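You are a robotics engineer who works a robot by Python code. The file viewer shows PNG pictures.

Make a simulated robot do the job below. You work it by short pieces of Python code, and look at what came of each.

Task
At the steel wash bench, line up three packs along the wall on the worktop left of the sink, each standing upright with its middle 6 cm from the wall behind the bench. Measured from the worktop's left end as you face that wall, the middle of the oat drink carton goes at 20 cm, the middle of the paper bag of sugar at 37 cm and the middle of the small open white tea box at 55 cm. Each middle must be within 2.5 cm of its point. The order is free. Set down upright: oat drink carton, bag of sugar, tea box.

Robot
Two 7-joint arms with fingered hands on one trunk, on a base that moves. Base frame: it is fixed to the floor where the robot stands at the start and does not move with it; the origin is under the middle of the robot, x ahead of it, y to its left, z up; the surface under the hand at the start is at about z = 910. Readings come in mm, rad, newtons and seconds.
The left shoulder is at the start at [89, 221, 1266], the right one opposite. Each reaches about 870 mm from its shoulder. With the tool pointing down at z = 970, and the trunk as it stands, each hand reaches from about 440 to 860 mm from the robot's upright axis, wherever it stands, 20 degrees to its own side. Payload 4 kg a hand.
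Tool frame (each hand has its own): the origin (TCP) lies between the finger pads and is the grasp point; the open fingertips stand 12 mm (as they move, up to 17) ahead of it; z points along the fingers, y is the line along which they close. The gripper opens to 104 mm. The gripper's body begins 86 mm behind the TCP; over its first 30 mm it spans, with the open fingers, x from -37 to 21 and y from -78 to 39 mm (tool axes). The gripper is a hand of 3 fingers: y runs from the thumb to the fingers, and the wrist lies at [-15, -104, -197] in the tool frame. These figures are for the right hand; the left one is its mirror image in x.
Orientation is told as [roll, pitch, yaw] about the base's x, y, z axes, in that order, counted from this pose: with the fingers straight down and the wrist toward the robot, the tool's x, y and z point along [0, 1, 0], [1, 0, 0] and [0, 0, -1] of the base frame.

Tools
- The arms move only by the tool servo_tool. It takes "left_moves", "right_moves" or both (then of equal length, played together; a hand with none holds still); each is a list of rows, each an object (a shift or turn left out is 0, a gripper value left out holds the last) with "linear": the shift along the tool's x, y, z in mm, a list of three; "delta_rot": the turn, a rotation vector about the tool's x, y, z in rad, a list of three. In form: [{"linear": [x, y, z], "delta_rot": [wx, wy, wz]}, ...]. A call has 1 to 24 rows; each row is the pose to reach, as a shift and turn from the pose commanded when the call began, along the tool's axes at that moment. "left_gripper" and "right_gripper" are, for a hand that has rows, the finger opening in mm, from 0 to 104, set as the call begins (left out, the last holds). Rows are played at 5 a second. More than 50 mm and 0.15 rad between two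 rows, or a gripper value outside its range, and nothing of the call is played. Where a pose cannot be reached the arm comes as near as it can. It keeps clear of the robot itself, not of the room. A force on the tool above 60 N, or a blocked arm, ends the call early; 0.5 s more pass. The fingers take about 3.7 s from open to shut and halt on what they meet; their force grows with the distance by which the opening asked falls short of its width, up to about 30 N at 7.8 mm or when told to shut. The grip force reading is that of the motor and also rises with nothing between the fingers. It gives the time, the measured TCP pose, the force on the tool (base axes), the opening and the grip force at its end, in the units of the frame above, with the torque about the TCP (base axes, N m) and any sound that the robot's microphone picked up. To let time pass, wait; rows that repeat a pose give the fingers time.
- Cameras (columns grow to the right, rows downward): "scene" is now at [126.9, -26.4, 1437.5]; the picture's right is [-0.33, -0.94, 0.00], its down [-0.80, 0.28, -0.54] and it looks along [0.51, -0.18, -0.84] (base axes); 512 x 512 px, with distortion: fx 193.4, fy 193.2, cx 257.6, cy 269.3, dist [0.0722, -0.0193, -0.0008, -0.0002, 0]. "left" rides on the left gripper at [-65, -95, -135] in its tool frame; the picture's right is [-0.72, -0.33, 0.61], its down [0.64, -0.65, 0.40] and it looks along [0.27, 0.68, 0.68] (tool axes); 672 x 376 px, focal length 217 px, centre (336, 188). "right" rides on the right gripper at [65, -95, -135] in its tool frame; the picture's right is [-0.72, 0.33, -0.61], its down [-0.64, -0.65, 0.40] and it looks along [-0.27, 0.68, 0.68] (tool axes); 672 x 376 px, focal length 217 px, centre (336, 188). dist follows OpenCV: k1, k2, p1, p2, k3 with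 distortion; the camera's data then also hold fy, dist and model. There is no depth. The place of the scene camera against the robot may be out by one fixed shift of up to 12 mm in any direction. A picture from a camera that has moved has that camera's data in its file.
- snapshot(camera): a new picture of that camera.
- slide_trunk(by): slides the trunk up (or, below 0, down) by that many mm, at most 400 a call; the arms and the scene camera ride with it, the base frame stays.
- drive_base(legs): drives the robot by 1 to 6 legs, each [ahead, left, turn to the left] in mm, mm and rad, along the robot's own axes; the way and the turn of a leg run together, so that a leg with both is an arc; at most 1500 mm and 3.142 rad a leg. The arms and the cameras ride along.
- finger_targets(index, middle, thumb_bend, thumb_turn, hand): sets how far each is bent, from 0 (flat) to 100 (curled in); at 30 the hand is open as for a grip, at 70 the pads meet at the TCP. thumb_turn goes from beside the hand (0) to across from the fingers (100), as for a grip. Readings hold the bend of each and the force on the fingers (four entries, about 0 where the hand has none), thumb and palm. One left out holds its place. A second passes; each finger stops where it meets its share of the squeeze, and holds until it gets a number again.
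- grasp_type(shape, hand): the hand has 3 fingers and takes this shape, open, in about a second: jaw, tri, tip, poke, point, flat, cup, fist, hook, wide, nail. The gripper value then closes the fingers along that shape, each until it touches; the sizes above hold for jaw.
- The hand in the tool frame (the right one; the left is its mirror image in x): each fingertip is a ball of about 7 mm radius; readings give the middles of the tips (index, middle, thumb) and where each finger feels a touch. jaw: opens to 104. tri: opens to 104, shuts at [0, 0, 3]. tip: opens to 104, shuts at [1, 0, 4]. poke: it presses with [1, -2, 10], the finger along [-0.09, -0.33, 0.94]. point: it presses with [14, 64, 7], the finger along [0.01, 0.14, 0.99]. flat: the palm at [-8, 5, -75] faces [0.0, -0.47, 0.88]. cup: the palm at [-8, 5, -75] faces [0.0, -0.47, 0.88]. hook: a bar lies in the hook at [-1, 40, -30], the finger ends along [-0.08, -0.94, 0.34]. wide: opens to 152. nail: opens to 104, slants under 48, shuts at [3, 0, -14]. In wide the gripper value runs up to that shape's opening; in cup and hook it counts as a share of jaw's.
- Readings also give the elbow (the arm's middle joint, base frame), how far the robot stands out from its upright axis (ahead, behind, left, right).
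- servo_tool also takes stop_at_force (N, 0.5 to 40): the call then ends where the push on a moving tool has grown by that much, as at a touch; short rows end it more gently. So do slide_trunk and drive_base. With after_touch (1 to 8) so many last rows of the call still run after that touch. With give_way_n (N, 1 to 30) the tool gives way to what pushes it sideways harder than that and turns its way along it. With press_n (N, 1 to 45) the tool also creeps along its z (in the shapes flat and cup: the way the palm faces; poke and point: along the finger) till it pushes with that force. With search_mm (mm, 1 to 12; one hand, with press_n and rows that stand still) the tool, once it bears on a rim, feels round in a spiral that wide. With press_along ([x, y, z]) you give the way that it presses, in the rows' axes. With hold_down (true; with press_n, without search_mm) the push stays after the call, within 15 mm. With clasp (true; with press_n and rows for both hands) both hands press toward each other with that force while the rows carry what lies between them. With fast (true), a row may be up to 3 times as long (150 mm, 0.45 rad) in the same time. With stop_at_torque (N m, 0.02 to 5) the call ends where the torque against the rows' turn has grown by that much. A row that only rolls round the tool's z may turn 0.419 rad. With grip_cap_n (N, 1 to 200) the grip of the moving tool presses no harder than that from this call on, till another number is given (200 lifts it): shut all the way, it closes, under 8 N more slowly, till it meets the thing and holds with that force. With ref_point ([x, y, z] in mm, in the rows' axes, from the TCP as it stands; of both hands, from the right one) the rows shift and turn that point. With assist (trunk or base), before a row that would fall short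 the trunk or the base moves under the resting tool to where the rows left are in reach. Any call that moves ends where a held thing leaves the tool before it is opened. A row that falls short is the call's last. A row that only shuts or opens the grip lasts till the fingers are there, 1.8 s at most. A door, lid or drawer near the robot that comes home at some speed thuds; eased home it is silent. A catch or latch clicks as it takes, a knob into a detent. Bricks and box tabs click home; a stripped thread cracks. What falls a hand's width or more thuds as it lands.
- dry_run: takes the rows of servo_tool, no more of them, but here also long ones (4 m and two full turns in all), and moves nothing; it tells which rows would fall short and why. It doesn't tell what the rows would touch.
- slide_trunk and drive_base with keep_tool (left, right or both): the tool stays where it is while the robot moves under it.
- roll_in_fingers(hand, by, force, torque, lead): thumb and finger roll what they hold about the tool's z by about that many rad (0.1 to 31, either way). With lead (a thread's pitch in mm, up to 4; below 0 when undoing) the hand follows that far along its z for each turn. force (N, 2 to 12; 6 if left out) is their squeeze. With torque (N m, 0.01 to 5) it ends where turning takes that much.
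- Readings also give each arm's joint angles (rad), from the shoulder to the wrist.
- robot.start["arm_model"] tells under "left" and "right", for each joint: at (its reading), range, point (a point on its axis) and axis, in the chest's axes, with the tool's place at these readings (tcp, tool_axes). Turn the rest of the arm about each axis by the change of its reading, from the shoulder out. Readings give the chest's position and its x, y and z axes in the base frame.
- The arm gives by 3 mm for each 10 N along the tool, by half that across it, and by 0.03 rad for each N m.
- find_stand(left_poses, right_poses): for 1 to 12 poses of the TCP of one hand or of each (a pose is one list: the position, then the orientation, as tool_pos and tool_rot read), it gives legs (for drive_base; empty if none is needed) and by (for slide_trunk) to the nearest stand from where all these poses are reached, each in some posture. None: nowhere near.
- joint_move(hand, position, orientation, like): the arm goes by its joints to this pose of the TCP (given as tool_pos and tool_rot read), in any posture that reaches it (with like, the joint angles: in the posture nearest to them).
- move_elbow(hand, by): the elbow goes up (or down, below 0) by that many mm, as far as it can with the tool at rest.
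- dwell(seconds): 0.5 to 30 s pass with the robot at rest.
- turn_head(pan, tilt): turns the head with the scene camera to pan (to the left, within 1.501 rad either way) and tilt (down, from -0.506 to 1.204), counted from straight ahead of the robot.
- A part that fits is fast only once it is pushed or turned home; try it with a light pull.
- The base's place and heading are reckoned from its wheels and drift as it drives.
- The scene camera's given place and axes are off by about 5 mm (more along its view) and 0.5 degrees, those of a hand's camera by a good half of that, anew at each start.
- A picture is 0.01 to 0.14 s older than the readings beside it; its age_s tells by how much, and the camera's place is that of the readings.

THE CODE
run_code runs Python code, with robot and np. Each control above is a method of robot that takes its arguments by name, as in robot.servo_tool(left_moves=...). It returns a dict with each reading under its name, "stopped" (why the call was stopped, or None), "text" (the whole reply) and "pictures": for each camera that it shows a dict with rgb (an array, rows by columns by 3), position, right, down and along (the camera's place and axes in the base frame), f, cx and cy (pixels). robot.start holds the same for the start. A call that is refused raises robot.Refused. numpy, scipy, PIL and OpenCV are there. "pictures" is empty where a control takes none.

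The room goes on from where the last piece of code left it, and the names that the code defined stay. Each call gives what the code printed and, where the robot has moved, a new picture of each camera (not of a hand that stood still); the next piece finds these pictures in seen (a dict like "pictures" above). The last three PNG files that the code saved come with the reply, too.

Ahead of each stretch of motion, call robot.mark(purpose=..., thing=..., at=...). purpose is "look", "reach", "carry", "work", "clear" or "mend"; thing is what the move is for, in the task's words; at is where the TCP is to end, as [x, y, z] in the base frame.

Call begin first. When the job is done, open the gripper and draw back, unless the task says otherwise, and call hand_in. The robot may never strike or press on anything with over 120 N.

Request:
begin()

```text
The code runs in /workdir/runs/start0.
t: 0.0
left_tool_pos: [533.5, 160.9, 1209.7]
left_tool_rot: [-0.001, 0.003, 0.001]
left_wrist_force: [0.3, -0.1, 0.1]
left_moment: [-0.01, -0.03, 0.02]
left_finger_gap: 103.5
left_finger_force: 0.1
left_shape: jaw
left_bend: [30.0, 30.0, 30.0, 97.0]
left_finger forces: [0.1, 0.0, 0.0, 0.1, 0.0, 0.0]
left_fingertips: [[-6.5, 58.4, 3.4], [10.9, 58.8, 4.8], [0.0, -59.2, 2.0]]
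left_joint angles: [1.159, 1.045, -0.557, 2.107, 1.136, -1.803, 1.073]
left_elbow: [323.6, 440.3, 1256.5]
right_tool_pos: [481.9, -282.1, 1169.3]
right_tool_rot: [0.001, 0.001, 0.001]
right_wrist_force: [0.0, -0.9, 0.1]
right_moment: [-0.03, 0.02, -0.01]
right_finger_gap: 103.4
right_finger_force: 0.1
right_shape: jaw
right_bend: [30.0, 30.0, 30.0, 97.0]
right_finger forces: [0.0, 0.0, 0.0, 0.1, 0.0, 0.0]
right_fingertips: [[6.3, 57.8, 2.7], [-10.9, 58.9, 4.1], [0.1, -59.1, 1.8]]
right_joint angles: [1.203, 1.77, -0.922, 2.313, 1.41, -1.178, 0.981]
right_elbow: [148.9, -522.7, 1357.5]
trunk travel left (down, up): [-669.0, 271.0]
robot x, y, heading: [-1.0, 1.3, -0.001]
stands out: [610.0, 306.0, 515.0, 600.0]
chest position: [2.6, -1.2, 1253.0]
chest axes: [[1.0, 0.0, -0.0023], [0.0, 1.0, 0.0005], [0.0023, -0.0005, 1.0]]
head pan, tilt: [-0.335, 1.002]
at 0 s; pictures: scene, right, left
```

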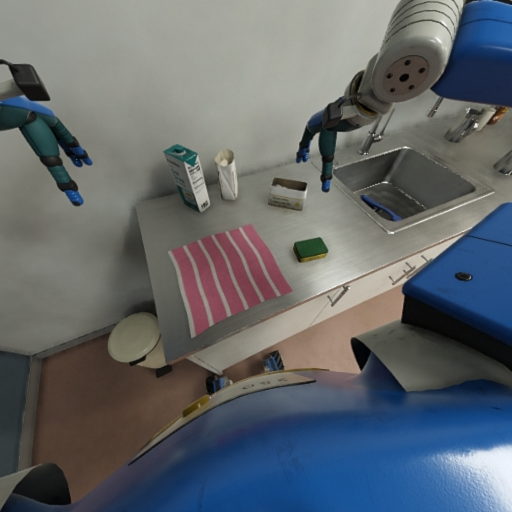

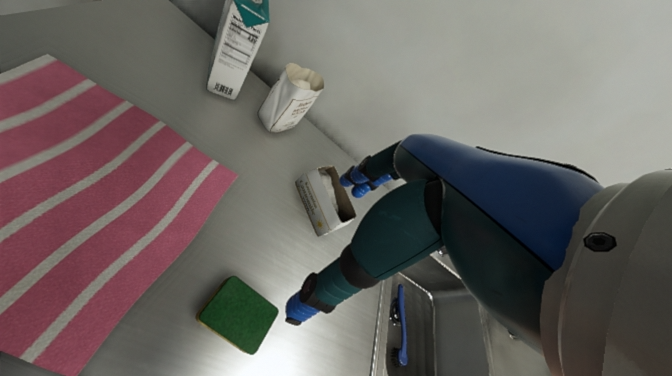

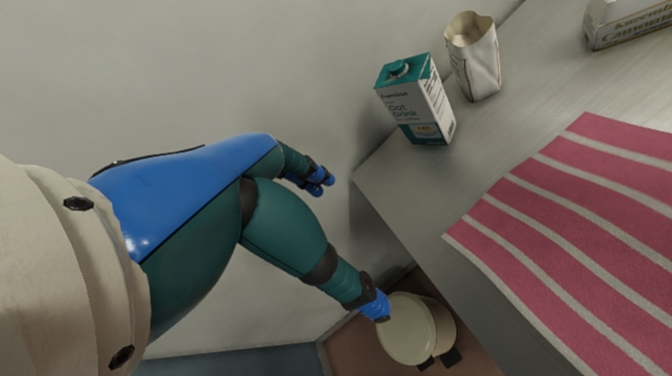

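```python
import numpy as np, cv2, json
from PIL import Image
S=robot.start
print(S.keys())
for k,v in S['pictures'].items():
    print(k,{a:(b if a!='rgb' else b.shape) for a,b in v.items()})
print(S['arm_model'])
import os; print(os.getcwd(), os.listdir('.'))
P0=S['pictures']
def crop(p,x0,y0,x1,y1,s,name):
    im=Image.fromarray(p['rgb'] if isinstance(p,dict) else p).crop((x0,y0,x1,y1)).resize(((x1-x0)*s,(y1-y0)*s),Image.BICUBIC); im.save(name)
crop(P0['scene'],120,120,360,380,4,'a.png')
crop(P0['right'],160,0,420,260,4,'b.png')
crop(P0['left'],330,0,672,250,3,'c.png')
```

```text
dict_keys(['stopped', 'text', 't', 'left_tool_pos', 'left_tool_rot', 'left_wrist_force', 'left_moment', 'left_finger_gap', 'left_finger_force', 'left_shape', 'left_bend', 'left_finger forces', 'left_fingertips', 'left_joint angles', 'left_elbow', 'right_tool_pos', 'right_tool_rot', 'right_wrist_force', 'right_moment', 'right_finger_gap', 'right_finger_force', 'right_shape', 'right_bend', 'right_finger forces', 'right_fingertips', 'right_joint angles', 'right_elbow', 'trunk travel left (down, up)', 'robot x, y, heading', 'stands out', 'chest position', 'chest axes', 'head pan, tilt', 'pictures', 'arm_model'])
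scene {'position': array([ 126.9,  -26.4, 1437.5]), 'right': array([-3.285e-01, -9.445e-01,  2.000e-04]), 'down': array([-0.7967,  0.2769, -0.5372]), 'along': array([ 0.5073, -0.1766, -0.8435]), 'f': 193.4, 'cx': 257.6, 'cy': 269.3, 'fy': 193.2, 'dist': array([ 0.0722, -0.0193, -0.0008, -0.0002,  0.    ]), 'model': 'radial', 'age_s': 0.026, 'rgb': (512, 512, 3)}
right {'position': array([ 387.6, -217.6, 1304.6]), 'right': array([ 0.3262, -0.7195,  0.6132]), 'down': array([-0.6542, -0.6401, -0.403 ]), 'along': array([ 0.6823, -0.2697, -0.6795]), 'f': 216.8, 'cx': 336.0, 'cy': 188.0, 'age_s': 0.031, 'rgb': (376, 672, 3)}
left {'position': array([ 438.3,   96. , 1344.5]), 'right': array([-0.3281, -0.7191, -0.6125]), 'down': array([-0.6531,  0.6412, -0.403 ]), 'along': array([ 0.6826,  0.2677, -0.68  ]), 'f': 216.8, 'cx': 336.0, 'cy': 188.0, 'age_s': 0.033, 'rgb': (376, 672, 3)}
{'left': {'at': [1.15907, 1.04615, -0.55746, 2.10661, 1.13638, -1.80293, 1.07408], 'range': [[-1.15192, 2.96706], [-0.40143, 2.56563], [-2.56563, 2.56563], [0.03491, 2.51327], [-2.86234, 2.86234], [-2.00713, 2.00713], [-3.00197, 3.00197]], 'point': [[67.2, 155.7, 0.9], [86.1, 222.0, 12.8], [150.7, 292.6, 5.2], [321.5, 440.6, 2.3], [372.7, 363.4, 55.3], [422.8, 177.3, 156.3], [456.1, 177.2, 112.5]], 'axis': [[0.0007, -0.9555, -0.295], [0.3982, -0.2704, 0.8765], [-0.6731, -0.7353, 0.079], [0.3182, -0.3844, -0.8666], [-0.2304, 0.8554, -0.464], [-0.7002, -0.4768, -0.5313], [-0.6046, 0.0004, 0.7965]], 'slides': [False, False, False, False, False, False, False], 'tcp': [528.0, 162.1, -40.6], 'tool_axes': [[-0.0001, 1.0, -0.0005], [1.0, 0.0001, 0.0035], [0.0035, -0.0005, -1.0]]}, 'right': {'at': [1.20323, 1.76889, -0.92084, 2.31308, 1.4097, -1.17862, 0.9814], 'range': [[-1.15192, 2.96706], [-0.40143, 2.56563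], [-2.56563, 2.56563], [0.03491, 2.51327], [-2.86234, 2.86234], [-2.00713, 2.00713], [-3.00197, 3.00197]], 'point': [[67.2, -154.3, 1.1], [86.5, -220.4, 13.8], [95.5, -312.7, 38.8], [145.3, -523.1, 104.4], [232.4, -462.5, 115.7], [371.8, -295.5, 116.9], [405.1, -295.5, 73.1]], 'axis': [[-0.0007, -0.9552, 0.296], [-0.3573, -0.2763, -0.8922], [0.0943, -0.961, 0.2598], [-0.2779, 0.2252, 0.9338], [0.6408, 0.7677, 0.0056], [0.6618, -0.556, 0.5029], [0.6045, -0.0009, -0.7966]], 'slides': [False, False, False, False, False, False, False], 'tcp': [477.0, -280.6, -80.0], 'tool_axes': [[0.0007, 1.0, -0.0006], [1.0, -0.0007, 0.0034], [0.0034, -0.0006, -1.0]]}}
/workdir/runs/start0 ['now.json', '.link', '.new', '.mark', '.shown', 'printed.txt', 'pics']
at 0 s; pictures: a.png, b.png, c.png
```

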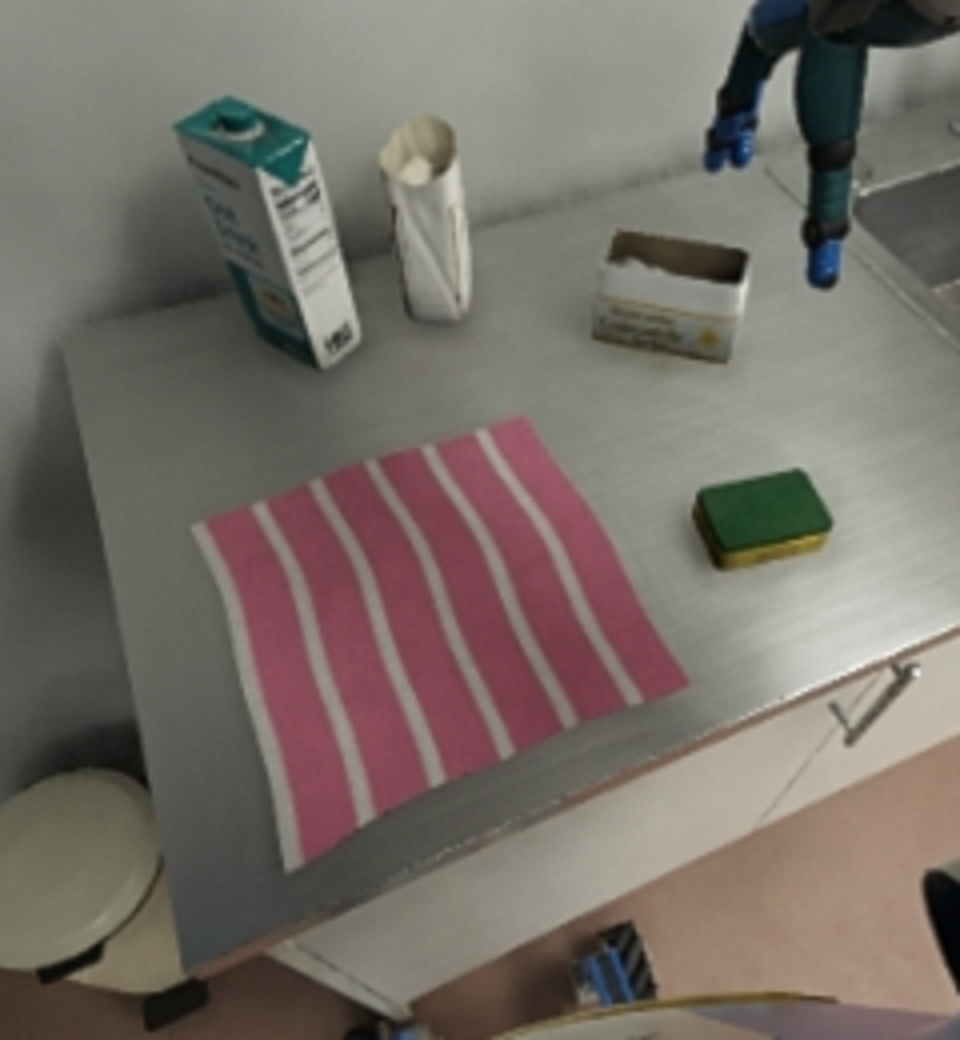

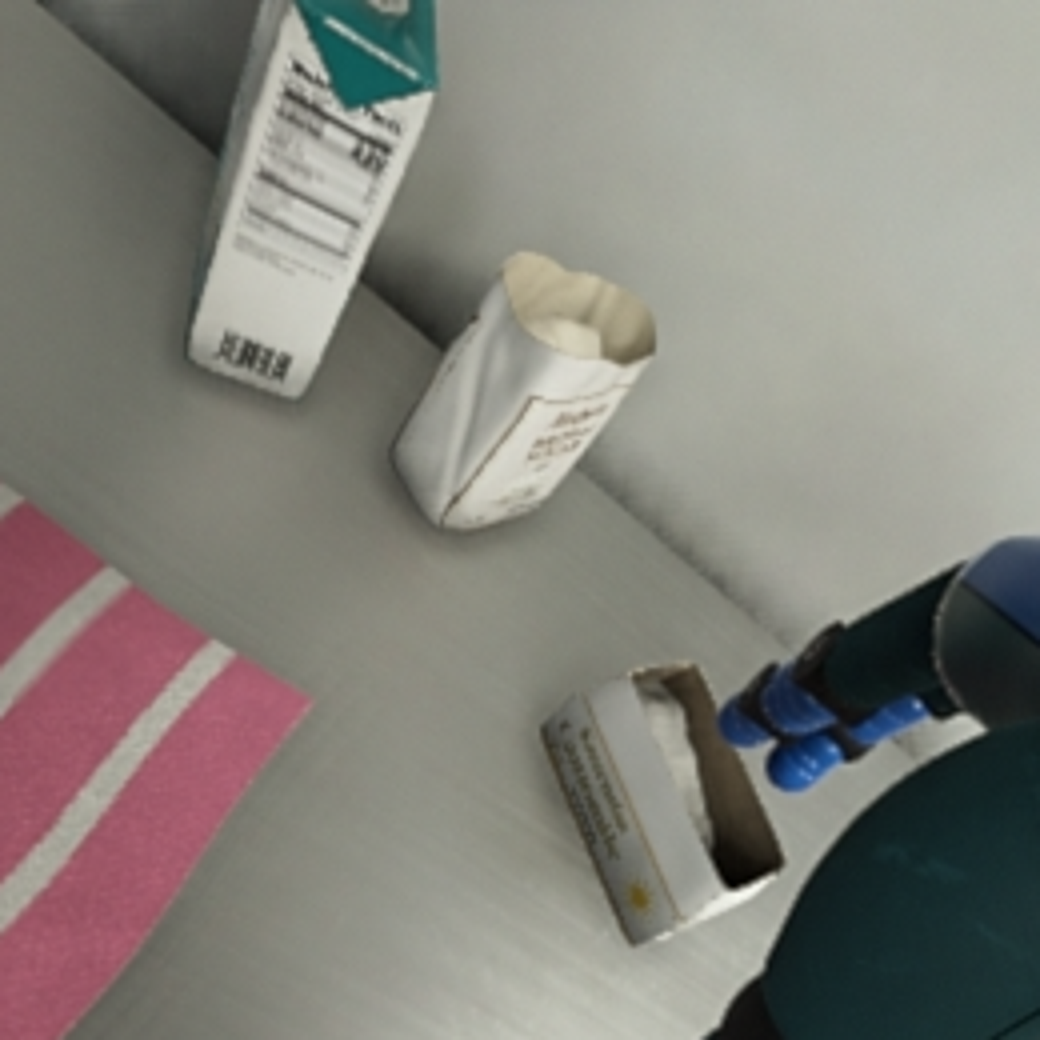

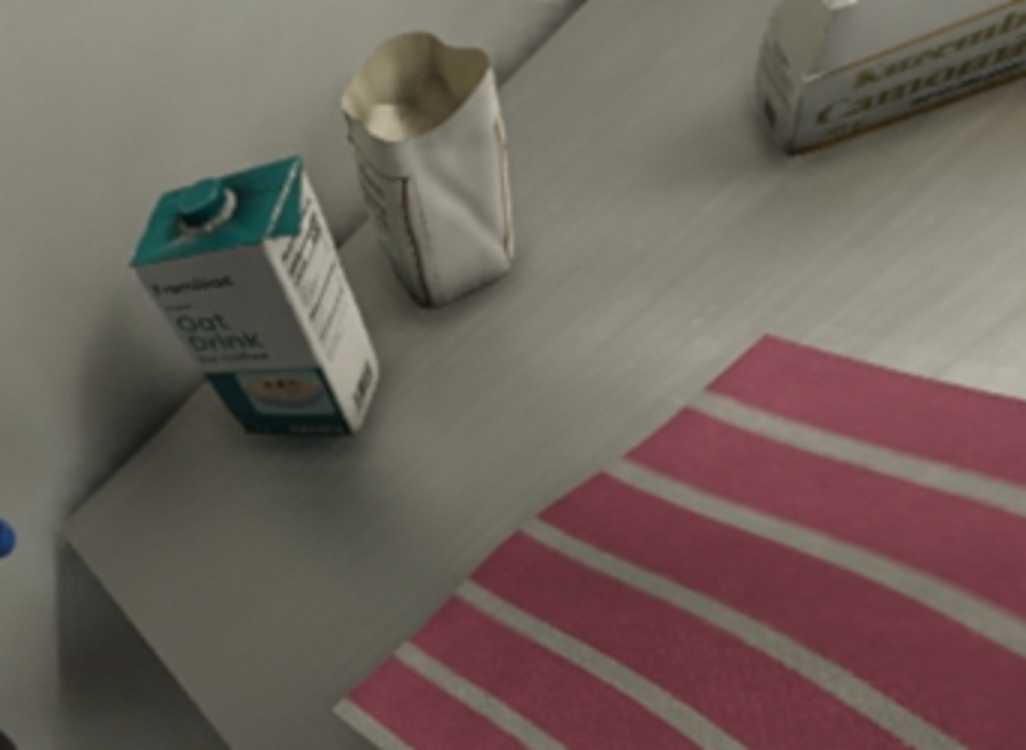

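```python
def ray(p,u,v):
    if 'dist' in p:
        K=np.array([[p['f'],0,p['cx']],[0,p['fy'],p['cy']],[0,0,1]])
        x,y=cv2.undistortPointsIter(np.array([[[u,v]]],float),K,np.array(p['dist']),None,None,(3,100,1e-9))[0,0]
    else:
        x=(u-p['cx'])/p['f'];y=(v-p['cy'])/p['f']
    d=x*p['right']+y*p['down']+p['along']
    return np.array(p['position'],float),d/np.linalg.norm(d)
def proj(p,X):
    X=np.atleast_2d(np.array(X,float))-p['position']
    x=X@p['right']/(X@p['along']);y=X@p['down']/(X@p['along'])
    if 'dist' in p:
        k1,k2,p1,p2,k3=p['dist'];r2=x*x+y*y;g=1+k1*r2+k2*r2**2+k3*r2**3
        x,y=x*g+2*p1*x*y+p2*(r2+2*x*x),y*g+p1*(r2+2*y*y)+2*p2*x*y
        return np.stack([x*p['f']+p['cx'],y*p['fy']+p['cy']],1)
    return np.stack([x*p['f']+p['cx'],y*p['f']+p['cy']],1)
def onz(p,u,v,z=910):
    o,d=ray(p,u,v);return o+d*(z-o[2])/d[2]
def tri(obs):
    A=np.zeros((3,3));b=np.zeros(3);R=[]
    for p,u,v in obs:
        o,d=ray(p,u,v);M=np.eye(3)-np.outer(d,d);A+=M;b+=M@o;R.append((o,M))
    X=np.linalg.solve(A,b)
    return X.round(1),[round(float(np.linalg.norm(M@(X-o))),1) for o,M in R]
sc=lambda x,y:(P0['scene'],120+x/4-.5,120+y/4-.5)
rc=lambda x,y:(P0['right'],160+x/4-.5,y/4-.5)
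lc=lambda x,y:(P0['left'],330+x/3-.5,y/3-.5)
np.set_printoptions(suppress=True,precision=3,linewidth=150)
pts={'corner back left':[sc(60,340),lc(64,528)],
'cloth far right':[sc(526,416),rc(313,699),lc(768,334)],
'cloth far left':[sc(191,527),lc(333,709)],
'carton bot near':[sc(324,369),rc(188,358),lc(354,433)],
'carton bot right':[sc(361,341),rc(298,400),lc(379,372)],
'carton bot left':[sc(258,337),lc(246,432)],
'carton top right':[sc(309,133),rc(437,88),lc(300,156)],
'carton top near':[sc(257,168),lc(265,240)],
'carton top left':[sc(174,127),lc(134,263)],
'carton top far':[sc(229,96),lc(163,194)],
'tea bot left':[sc(593,339),rc(541,730),lc(790,155)],
'tea bot right':[sc(728,363),rc(634,946)],
'tea top far right':[sc(750,253),rc(786,866)],
'tea top far left':[sc(617,231),rc(694,662)],
'tea top near right':[sc(741,285),rc(730,890)],
'tea top near left':[sc(605,262),rc(631,673)],
'sugar bot left':[sc(408,318),rc(392,458),lc(425,306)],
'sugar bot right':[sc(462,320),rc(443,528),lc(511,266)],
}
for k,o in pts.items():
    print(k,tri(o),[onz(*a).round(0)[:2] for a in o])
for k,a in {'front left':sc(187,972),'left edge':sc(120,640),'front edge':sc(600,783),'front edge2':sc(950,627),'back':sc(200,300),'back2':sc(550,212),'back3':sc(680,178),'L left edge':lc(230,748),'Lback':lc(200,388),'Lback2':lc(585,2),'Rback':rc(40,2),'Rback2':rc(215,155),'Rback3':rc(440,347),'Rback4':rc(780,640)}.items():
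    print(k,onz(*a).round(0))
```

```text
corner back left (array([823. , 198.4, 957.8]), [2.4, 2.4]) [array([891., 223.]), array([872., 209.])]
cloth far right (array([ 624.3, -175.3,  924.7]), [5.8, 3.1, 5.1]) [array([ 647., -181.]), array([ 632., -177.]), array([ 626., -180.])]
cloth far left (array([582.1, 119. , 943. ]), [0.7, 0.7]) [array([613., 128.]), array([594., 122.])]
carton bot near (array([739.3, -13.9, 925.7]), [8.1, 5.4, 4.3]) [array([771., -13.]), array([748., -10.]), array([746., -15.])]
carton bot right (array([769.1, -56.6, 924.3]), [8.1, 5.0, 4.7]) [array([800., -56.]), array([778., -55.]), array([775., -59.])]
carton bot left (array([784.9,  37.7, 947.1]), [2.7, 2.7]) [array([838.,  41.]), array([815.,  35.])]
carton top right (array([ 770.5,  -58.5, 1110.6]), [9.3, 4.3, 5.6]) [array([1199.,  -76.]), array([1151.,   96.]), array([1038., -185.])]
carton top near (array([ 722.3,  -10.2, 1122.6]), [5.3, 5.3]) [array([1140.,   -4.]), array([ 981., -103.])]
carton top left (array([ 775.3,   36.9, 1131.3]), [4.6, 4.6]) [array([1260.,   80.]), array([1110.,  -18.])]
carton top far (array([ 817.6,   -5.2, 1125.2]), [6.0, 6.0]) [array([1316.,    6.]), array([1169.,  -95.])]
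tea bot left (array([ 700.4, -270.4,  924.4]), [7.0, 4.3, 4.9]) [array([ 727., -279.]), array([ 708., -275.]), array([ 705., -277.])]
tea bot right (array([ 612.6, -369.7,  945.7]), [2.4, 2.4]) [array([ 649., -392.]), array([ 633., -387.])]
tea top far right (array([ 640.7, -383.9, 1034. ]), [2.1, 2.1]) [array([ 801., -492.]), array([ 755., -462.])]
tea top far left (array([ 731.7, -302.5, 1013.2]), [5.1, 5.1]) [array([ 888., -369.]), array([ 845., -335.])]
tea top near right (array([ 616.4, -366.2, 1024.5]), [2.5, 2.5]) [array([ 754., -458.]), array([ 708., -430.])]
tea top near left (array([ 695.8, -277.6, 1011.4]), [5.4, 5.4]) [array([ 840., -336.]), array([ 794., -301.])]
sugar bot left (array([ 785.6, -108.7,  925.6]), [8.8, 6.5, 3.2]) [array([ 820., -109.]), array([ 794., -109.]), array([ 794., -114.])]
sugar bot right (array([ 764.6, -156.7,  927.7]), [7.5, 4.2, 5.3]) [array([ 799., -161.]), array([ 779., -158.]), array([ 772., -163.])]
front left [264. 160. 910.]
left edge [518. 189. 910.]
front edge [ 289. -118.  910.]
front edge2 [ 318. -420.  910.]
back [913.  88. 910.]
back2 [ 947. -309.  910.]
back3 [ 960. -478.  910.]
L left edge [611. 190. 910.]
Lback [890.  33. 910.]
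Lback2 [ 923. -363.  910.]
Rback [880. 195. 910.]
Rback2 [888.  88. 910.]
Rback3 [905. -71. 910.]
Rback4 [ 935. -387.  910.]
at 0 s; pictures: none, as the robot has not moved
```

```python
def avg(cam,n=8):
    L=[robot.snapshot(camera=cam)['pictures'][cam] for _ in range(n)]
    p=dict(L[-1]);p['rgb']=np.mean([l['rgb'].astype(float) for l in L],0).round().astype(np.uint8)
    for k in ['position','right','down','along']: p[k]=np.mean([l[k] for l in L],0)
    return p
A0={c:avg(c,6) for c in ['scene','right','left']}
for c in A0: print(A0[c]['position'],A0[c]['along'])
from PIL import ImageDraw
def cropg(p,x0,y0,x1,y1,s,name,pts=None,lines=None,gam=1.0,grid=10):
    a=(255*(p['rgb']/255.)**gam).astype(np.uint8)
    im=Image.fromarray(a).crop((x0,y0,x1,y1)).resize(((x1-x0)*s,(y1-y0)*s),Image.LANCZOS)
    d=ImageDraw.Draw(im)
    T=lambda u,v:((u+.5-x0)*s,(v+.5-y0)*s)
    if grid:
        for u in range((x0//grid+1)*grid,x1,grid):
            d.line([(T(u,0)[0],0),(T(u,0)[0],8)],fill='yellow');d.text((T(u,0)[0]-8,9),str(u),fill='yellow')
        for v in range((y0//grid+1)*grid,y1,grid):
            d.line([(0,T(0,v)[1]),(8,T(0,v)[1])],fill='yellow');d.text((10,T(0,v)[1]-5),str(v),fill='yellow')
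    for L in lines or []:
        L=np.array(L,float);Q=np.concatenate([np.linspace(L[i],L[i+1],12) for i in range(len(L)-1)])
        Q=Q[(Q-p['position'])@p['along']>20]
        if len(Q)>1:d.line([T(*q) for q in proj(p,Q)],fill='red')
    for X in pts if pts is not None else []:
        u,v=T(*proj(p,X)[0]);d.ellipse([u-3,v-3,u+3,v+3],outline='cyan')
    im.save(name)
cropg(A0['left'],340,0,520,190,6,'a.png',gam=.7)
cropg(A0['right'],190,0,340,145,7,'b.png',gam=.8)
cropg(A0['scene'],125,130,325,230,6,'c.png',gam=.8)
```

```text
[ 126.9  -26.4 1437.5] [ 0.507 -0.177 -0.844]
[ 387.6 -217.6 1304.6] [ 0.682 -0.27  -0.679]
[ 438.3   96.  1344.5] [ 0.683  0.268 -0.68 ]
at 0 s; pictures: a.png, b.png, c.png
```

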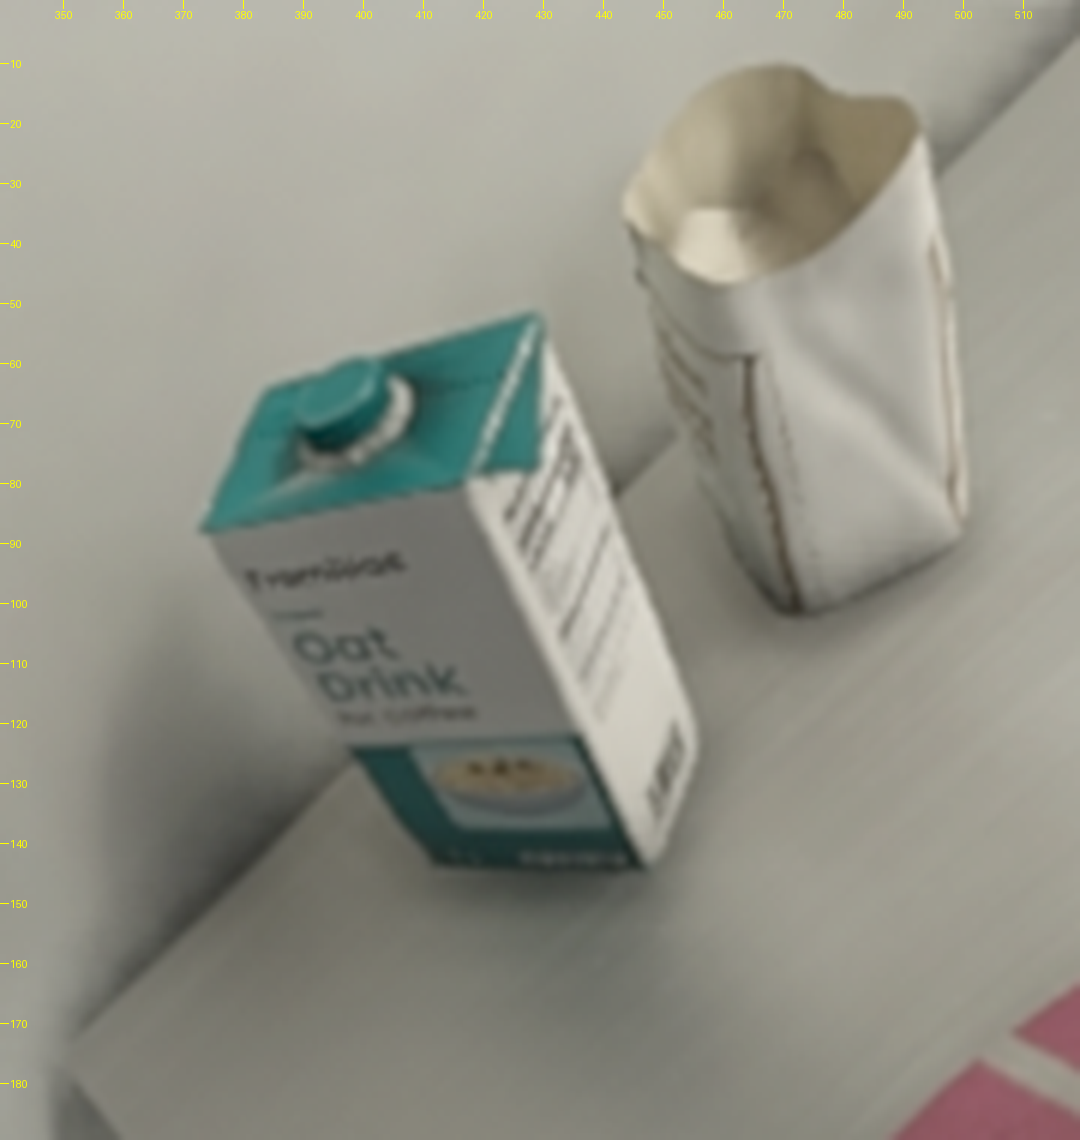

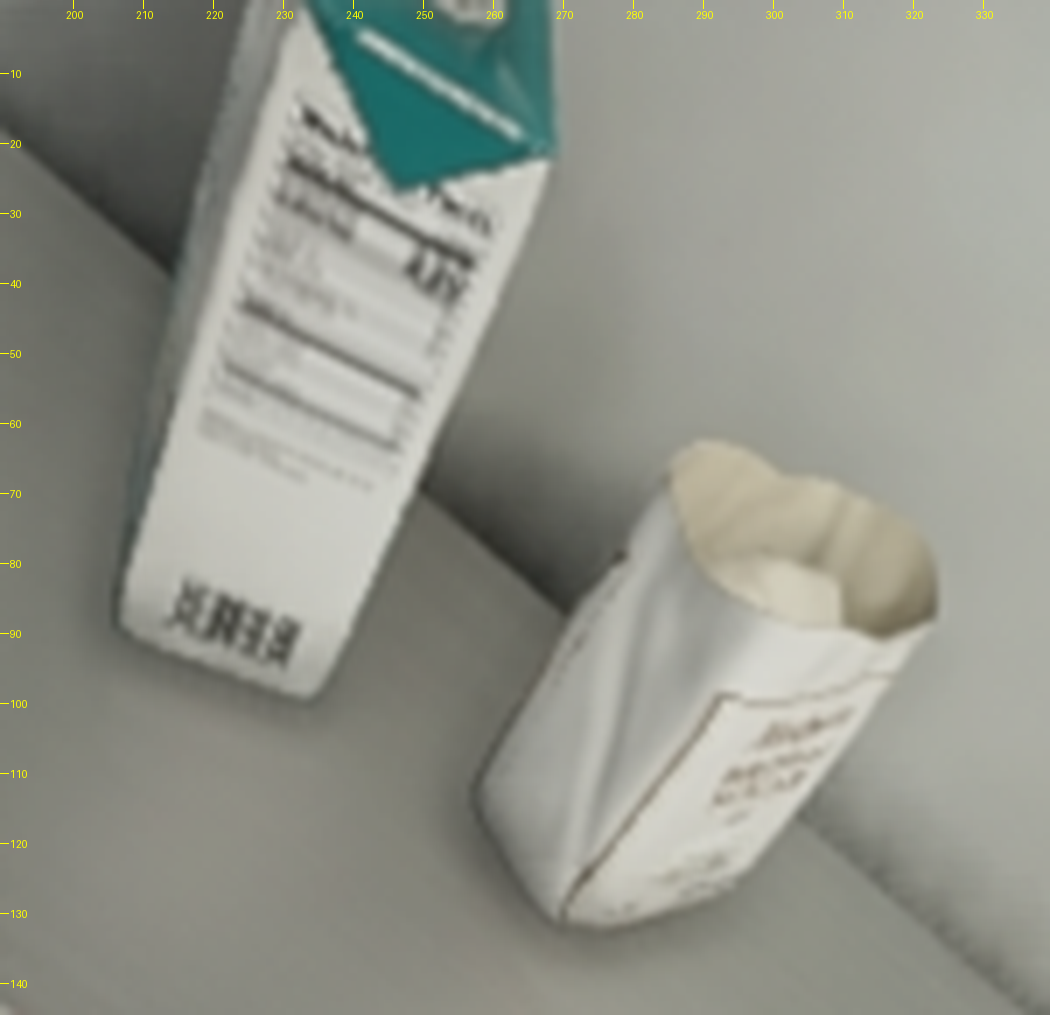

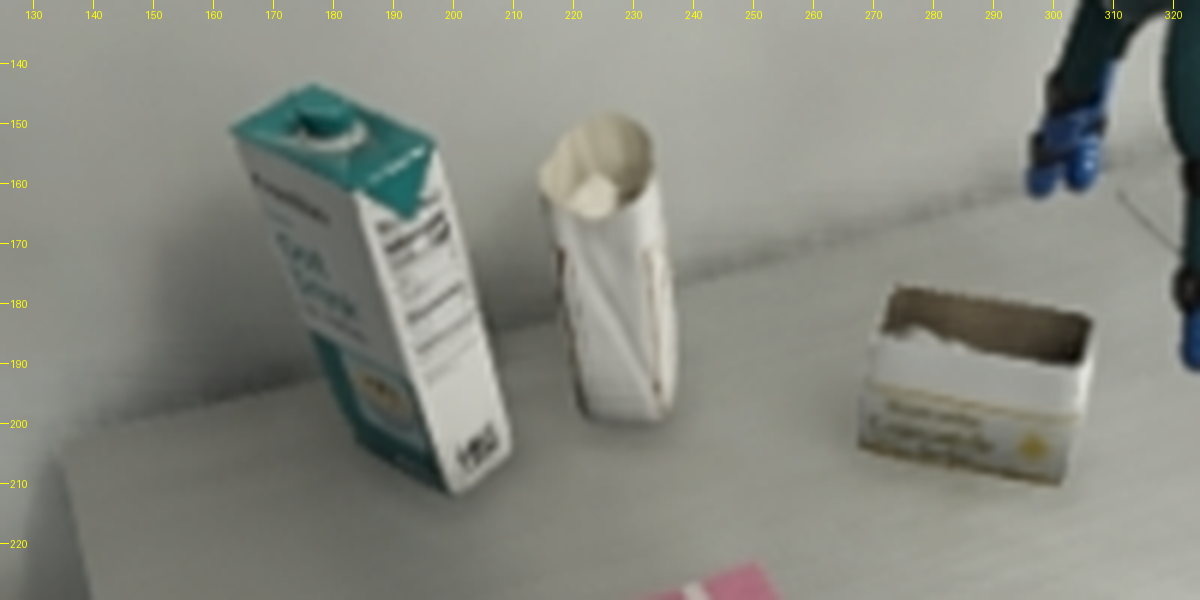

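```python
cropg(A0['left'],420,0,672,260,4,'a.png',gam=.7,grid=20)
cropg(A0['right'],0,30,380,376,3,'b.png',gam=.8,grid=20)
cropg(A0['scene'],150,210,340,370,6,'c.png',gam=.8)
```

```text
at 0 s; pictures: a.png, b.png, c.png
```

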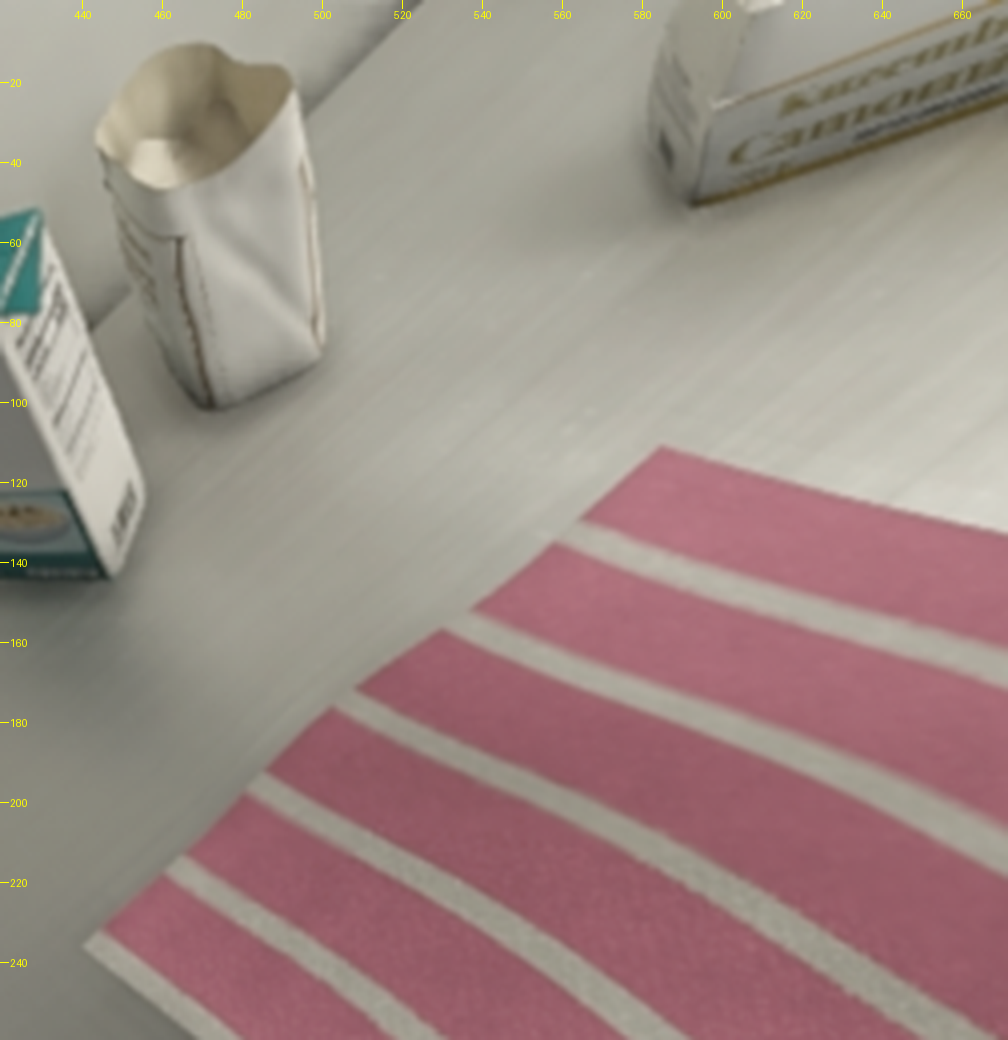

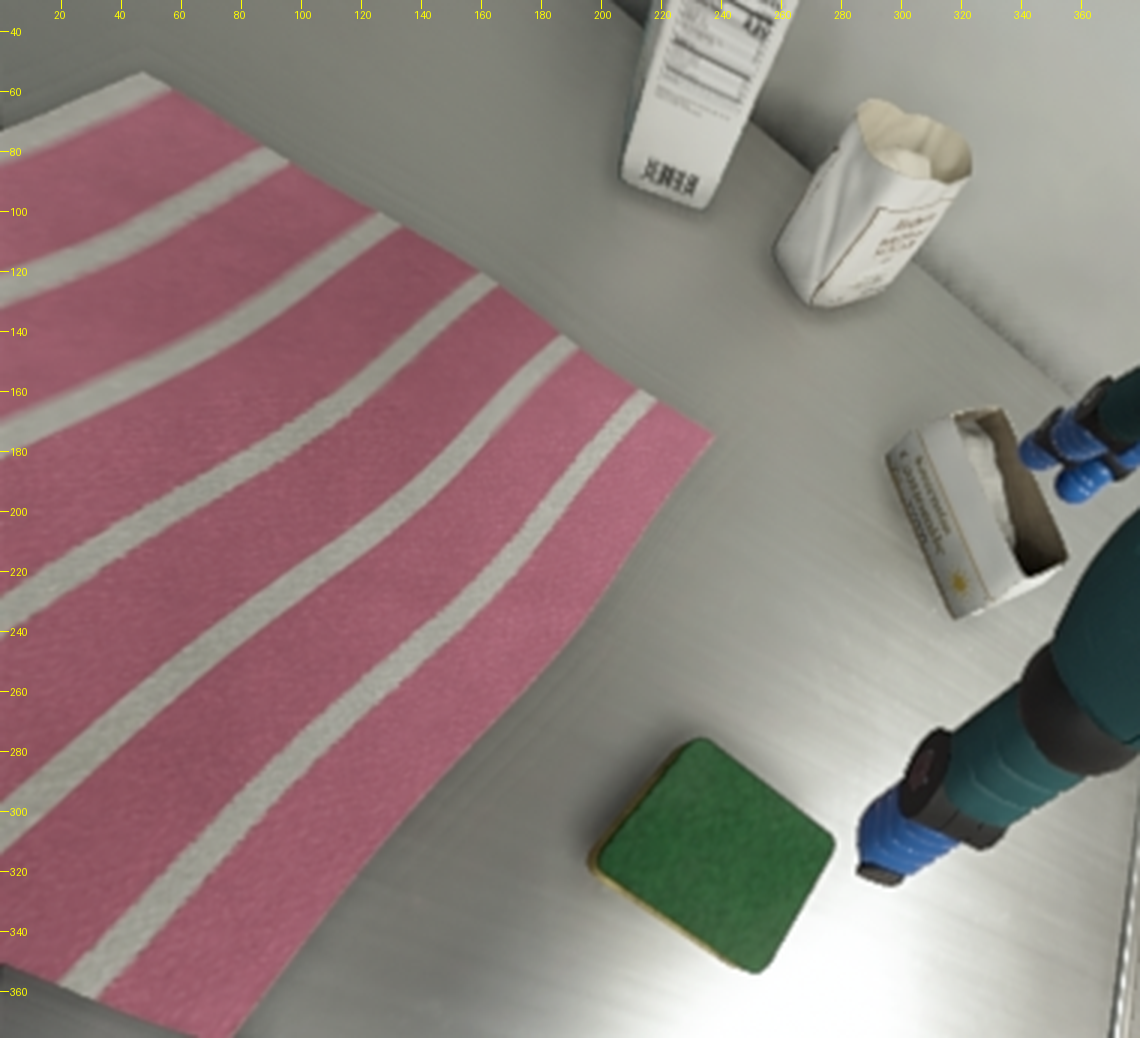

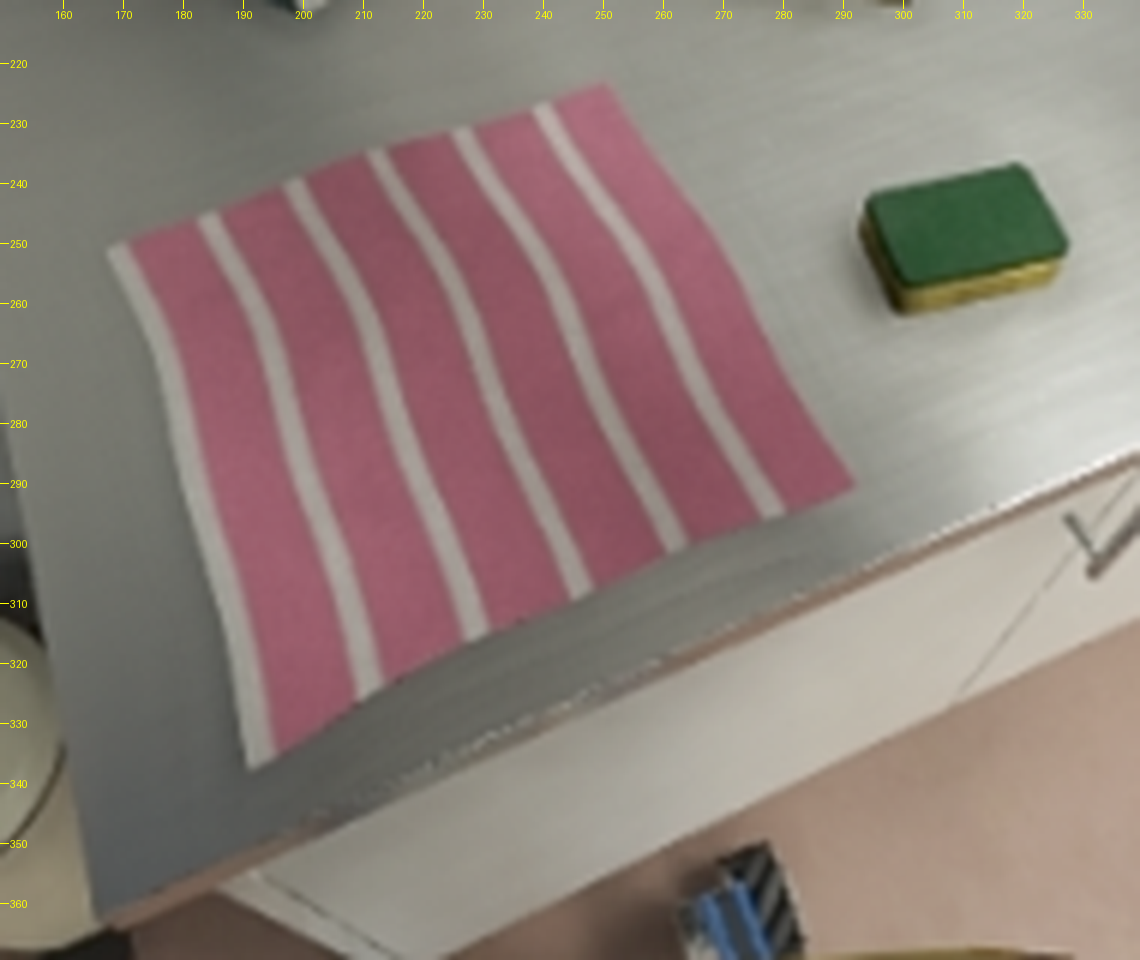

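```python
from scipy.optimize import least_squares
from scipy.spatial.transform import Rotation as Rot
def cv_(x0,y0,s): return lambda x,y:(x0+x/s-.5,y0+y/s-.5)
L1=cv_(420,0,4);R1=cv_(0,30,3);S1=cv_(150,210,6);L2=cv_(340,0,6);R2=cv_(190,0,7);S2=cv_(125,130,6)
VIEWS={'s0':('scene',A0['scene']),'r0':('right',A0['right']),'l0':('left',A0['left'])}
OBS={};ONTOP=set()
l=[(661,445),(580,519),(555,542),(470,608),(442,628),(354,688),(332,707),(263,772),(244,793),(184,854),(164,873),(103,930),(82,947)]
r=[(716,436),(657,400),(641,387),(580,347),(563,334),(499,284),(481,271),(403,225),(381,211),(291,160),(266,145),(171,88),(143,71)]
s=[(607,81),(551,101),(531,107),(471,126),(451,131),(386,148),(366,153),(303,177),(283,184),(218,211),(197,217),(127,242),(106,250)]
for i in range(13): OBS[f'cl{i}']=[('l0',L1(*l[i])),('r0',R1(*r[i])),('s0',S1(*s[i]))]
OBS['cl13']=[('r0',R1(98,1000)),('s0',S1(786,512))];OBS['cl14']=[('r0',R1(61,986)),('s0',S1(763,519))]
OBS['c_tl']=[('l0',L2(199,530)),('s0',S2(229,130))]
OBS['c_tn']=[('l0',L2(468,482)),('s0',S2(356,192))]
OBS['c_tr']=[('l0',L2(541,311)),('s0',S2(437,141)),('r0',R2(556,155))]
OBS['c_tf']=[('l0',L2(267,389)),('s0',S2(314,84))]
OBS['c_tri']=[('l0',L2(540,469)),('s0',S2(411,220)),('r0',R2(399,194))]
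OBS['c_bn']=[('l0',L2(648,869)),('s0',S2(453,495)),('r0',R2(116,627))]
OBS['c_br']=[('l0',L2(700,745)),('s0',S2(512,454)),('r0',R2(315,703))]
OBS['c_bl']=[('l0',L2(434,866)),('s0',S2(355,442))]
OBS['c_cap']=[('l0',L2(340,390)),('s0',S2(325,113))]
OBS['t_bl']=[('l0',L1(690,209)),('s0',S2(859,447)),('r0',R1(885,460))]
OBS['t_br']=[('s0',S2(1061,486)),('r0',R1(955,619))]
OBS['t_sun']=[('s0',S2(1033,447)),('r0',R1(959,582))]
OBS['t_tfr']=[('s0',S2(1094,317)),('r0',R1(1068,558))]
OBS['t_tfl']=[('s0',S2(896,285)),('r0',R1(1001,407))]
OBS['t_tnr']=[('s0',S2(1081,365)),('r0',R1(1027,578))]
OBS['t_tnl']=[('s0',S2(878,333)),('r0',R1(952,415))]
OBS['s_br']=[('s0',S2(660,420)),('r0',R2(562,920)),('l0',L2(962,535))]
OBS['s_bl']=[('s0',S2(583,416)),('r0',R2(474,800)),('l0',L2(797,612))]
def corr(p,q):
    # q: shift(3) & rotvec(3) in camera axes
    M=np.stack([p['right'],p['down'],p['along']],1);U,_,Vt=np.linalg.svd(M);M=U@Vt
    M2=M@Rot.from_rotvec(q[3:]).as_matrix();o=dict(p)
    o['position']=p['position']+M@q[:3];o['right'],o['down'],o['along']=M2.T;return o
CAMS=['scene','right','left']
def BA(zprior=(910,4)):
    names=list(OBS)
    X0=np.array([tri([(VIEWS[v][1],*uv) for v,uv in OBS[n]])[0] for n in names])
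    def res(x):
        q=x[:18].reshape(3,6);z=x[18];X=x[19:].reshape(-1,3);out=[]
        V={k:corr(p,q[CAMS.index(c)]) for k,(c,p) in VIEWS.items()}
        for n,Xi in zip(names,X):
            w=.4 if n.startswith('cl') else .8
            for v,uv in OBS[n]: out+=list((proj(V[v],Xi)[0]-uv)/w)
            if n.startswith('cl'): out.append((Xi[2]-z-2)/2)
            if n[1:3]=='_b' and n[0]!='s': out.append((Xi[2]-z)/1.5)
        out+=list(q[0,:3]/9)+list(q[0,3:]/.007)+list(q[1:,:3].ravel()/2.5)+list(q[1:,3:].ravel()/.004)+[(z-zprior[0])/zprior[1]]
        return np.array(out)
    r=least_squares(res,np.r_[np.zeros(18),910,X0.ravel()],x_scale='jac',loss='soft_l1')
    print('cost',r.cost,len(r.fun),'z',r.x[18]);Q=r.x[:18].reshape(3,6);print(Q)
    return dict(zip(CAMS,Q)),r.x[18],dict(zip(names,r.x[19:].reshape(-1,3)))
Q,ZT,X=BA()
for k,v in X.items():print(k,v.round(1))
C0={c:corr(A0[c],Q[c]) for c in CAMS}
for k,a in {'front left':sc(187,972),'left edge':sc(120,640),'corner':sc(60,340),'front edge':sc(600,783),'front edge2':sc(950,627),'back':sc(200,300),'back2':sc(550,212),'back3':sc(680,178)}.items(): print(k,onz(C0['scene'],*a[1:],ZT).round(0))
for k,a in {'L left edge':lc(230,748),'Lcorner':lc(64,528),'Lback':lc(200,388),'Lback2':lc(585,2)}.items(): print(k,onz(C0['left'],*a[1:],ZT).round(0))
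for k,a in {'Rback':rc(40,2),'Rback2':rc(215,155),'Rback3':rc(440,347),'Rback4':rc(780,640)}.items(): print(k,onz(C0['right'],*a[1:],ZT).round(0))
```

```text
cost 11.522504431640728 211 z 910.9136964058426
[[ 4.814  6.416  2.709 -0.007  0.001 -0.001]
 [-0.774  0.651  0.251 -0.002  0.002  0.001]
 [-1.026 -0.83  -0.022 -0.001 -0.    -0.004]]
cl0 [ 628.8 -179.1  912.4]
cl1 [ 622.7 -140.1  913.4]
cl2 [ 621.7 -128.4  913.5]
cl3 [618.9 -89.8 913.4]
cl4 [619.5 -78.1 912.3]
cl5 [619.3 -37.8 913.3]
cl6 [618.9 -26.7 912.7]
cl7 [612.4  12.4 912.6]
cl8 [610.9  23.6 912. ]
cl9 [601.9  61.4 914. ]
cl10 [600.8  72.9 912.9]
cl11 [594.3 110.5 913.9]
cl12 [593.6 122.6 912.5]
cl13 [ 323.7 -171.2  912.8]
cl14 [ 323.7 -160.4  912.4]
c_tl [ 813.9   36.5 1104.6]
c_tn [ 745.2  -14.7 1101.2]
c_tr [ 774.3  -60.3 1103.5]
c_tf [ 845.3   -9.2 1104.2]
c_tri [ 759.3  -38.1 1075.6]
c_bn [745.7 -13.  911.2]
c_br [775.9 -58.8 910.8]
c_bl [815.2  35.9 911.1]
c_cap [ 795.8  -12.8 1115.8]
t_bl [ 707.1 -276.4  910.6]
t_br [ 631.  -386.7  910.8]
t_sun [ 639.2 -365.1  939.5]
t_tfr [ 671.9 -407.8  997. ]
t_tfl [ 748.5 -312.2  991.4]
t_tnr [ 639.1 -386.   992. ]
t_tnl [ 706.6 -284.3  992.2]
s_br [ 769.2 -158.6  917.4]
s_bl [ 788.5 -111.8  916.4]
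front left [253. 155. 911.]
left edge [502. 183. 911.]
corner [865. 215. 911.]
front edge [ 278. -119.  911.]
front edge2 [ 307. -416.  911.]
back [887.  84. 911.]
back2 [ 919. -304.  911.]
back3 [ 931. -469.  911.]
L left edge [611. 190. 911.]
Lcorner [873. 210. 911.]
Lback [892.  34. 911.]
Lback2 [ 927. -364.  911.]
Rback [877. 191. 911.]
Rback2 [886.  85. 911.]
Rback3 [902. -74. 911.]
Rback4 [ 931. -388.  911.]
at 0 s; pictures: none, as the robot has not moved
```

```python
cropg(A0['scene'],0,280,180,400,6,'a.png',gam=.6)
cropg(A0['left'],280,230,480,376,6,'b.png',gam=.5)
cropg(A0['scene'],340,60,512,260,5,'c.png',gam=.8)
```

```text
at 0 s; pictures: a.png, b.png, c.png
```

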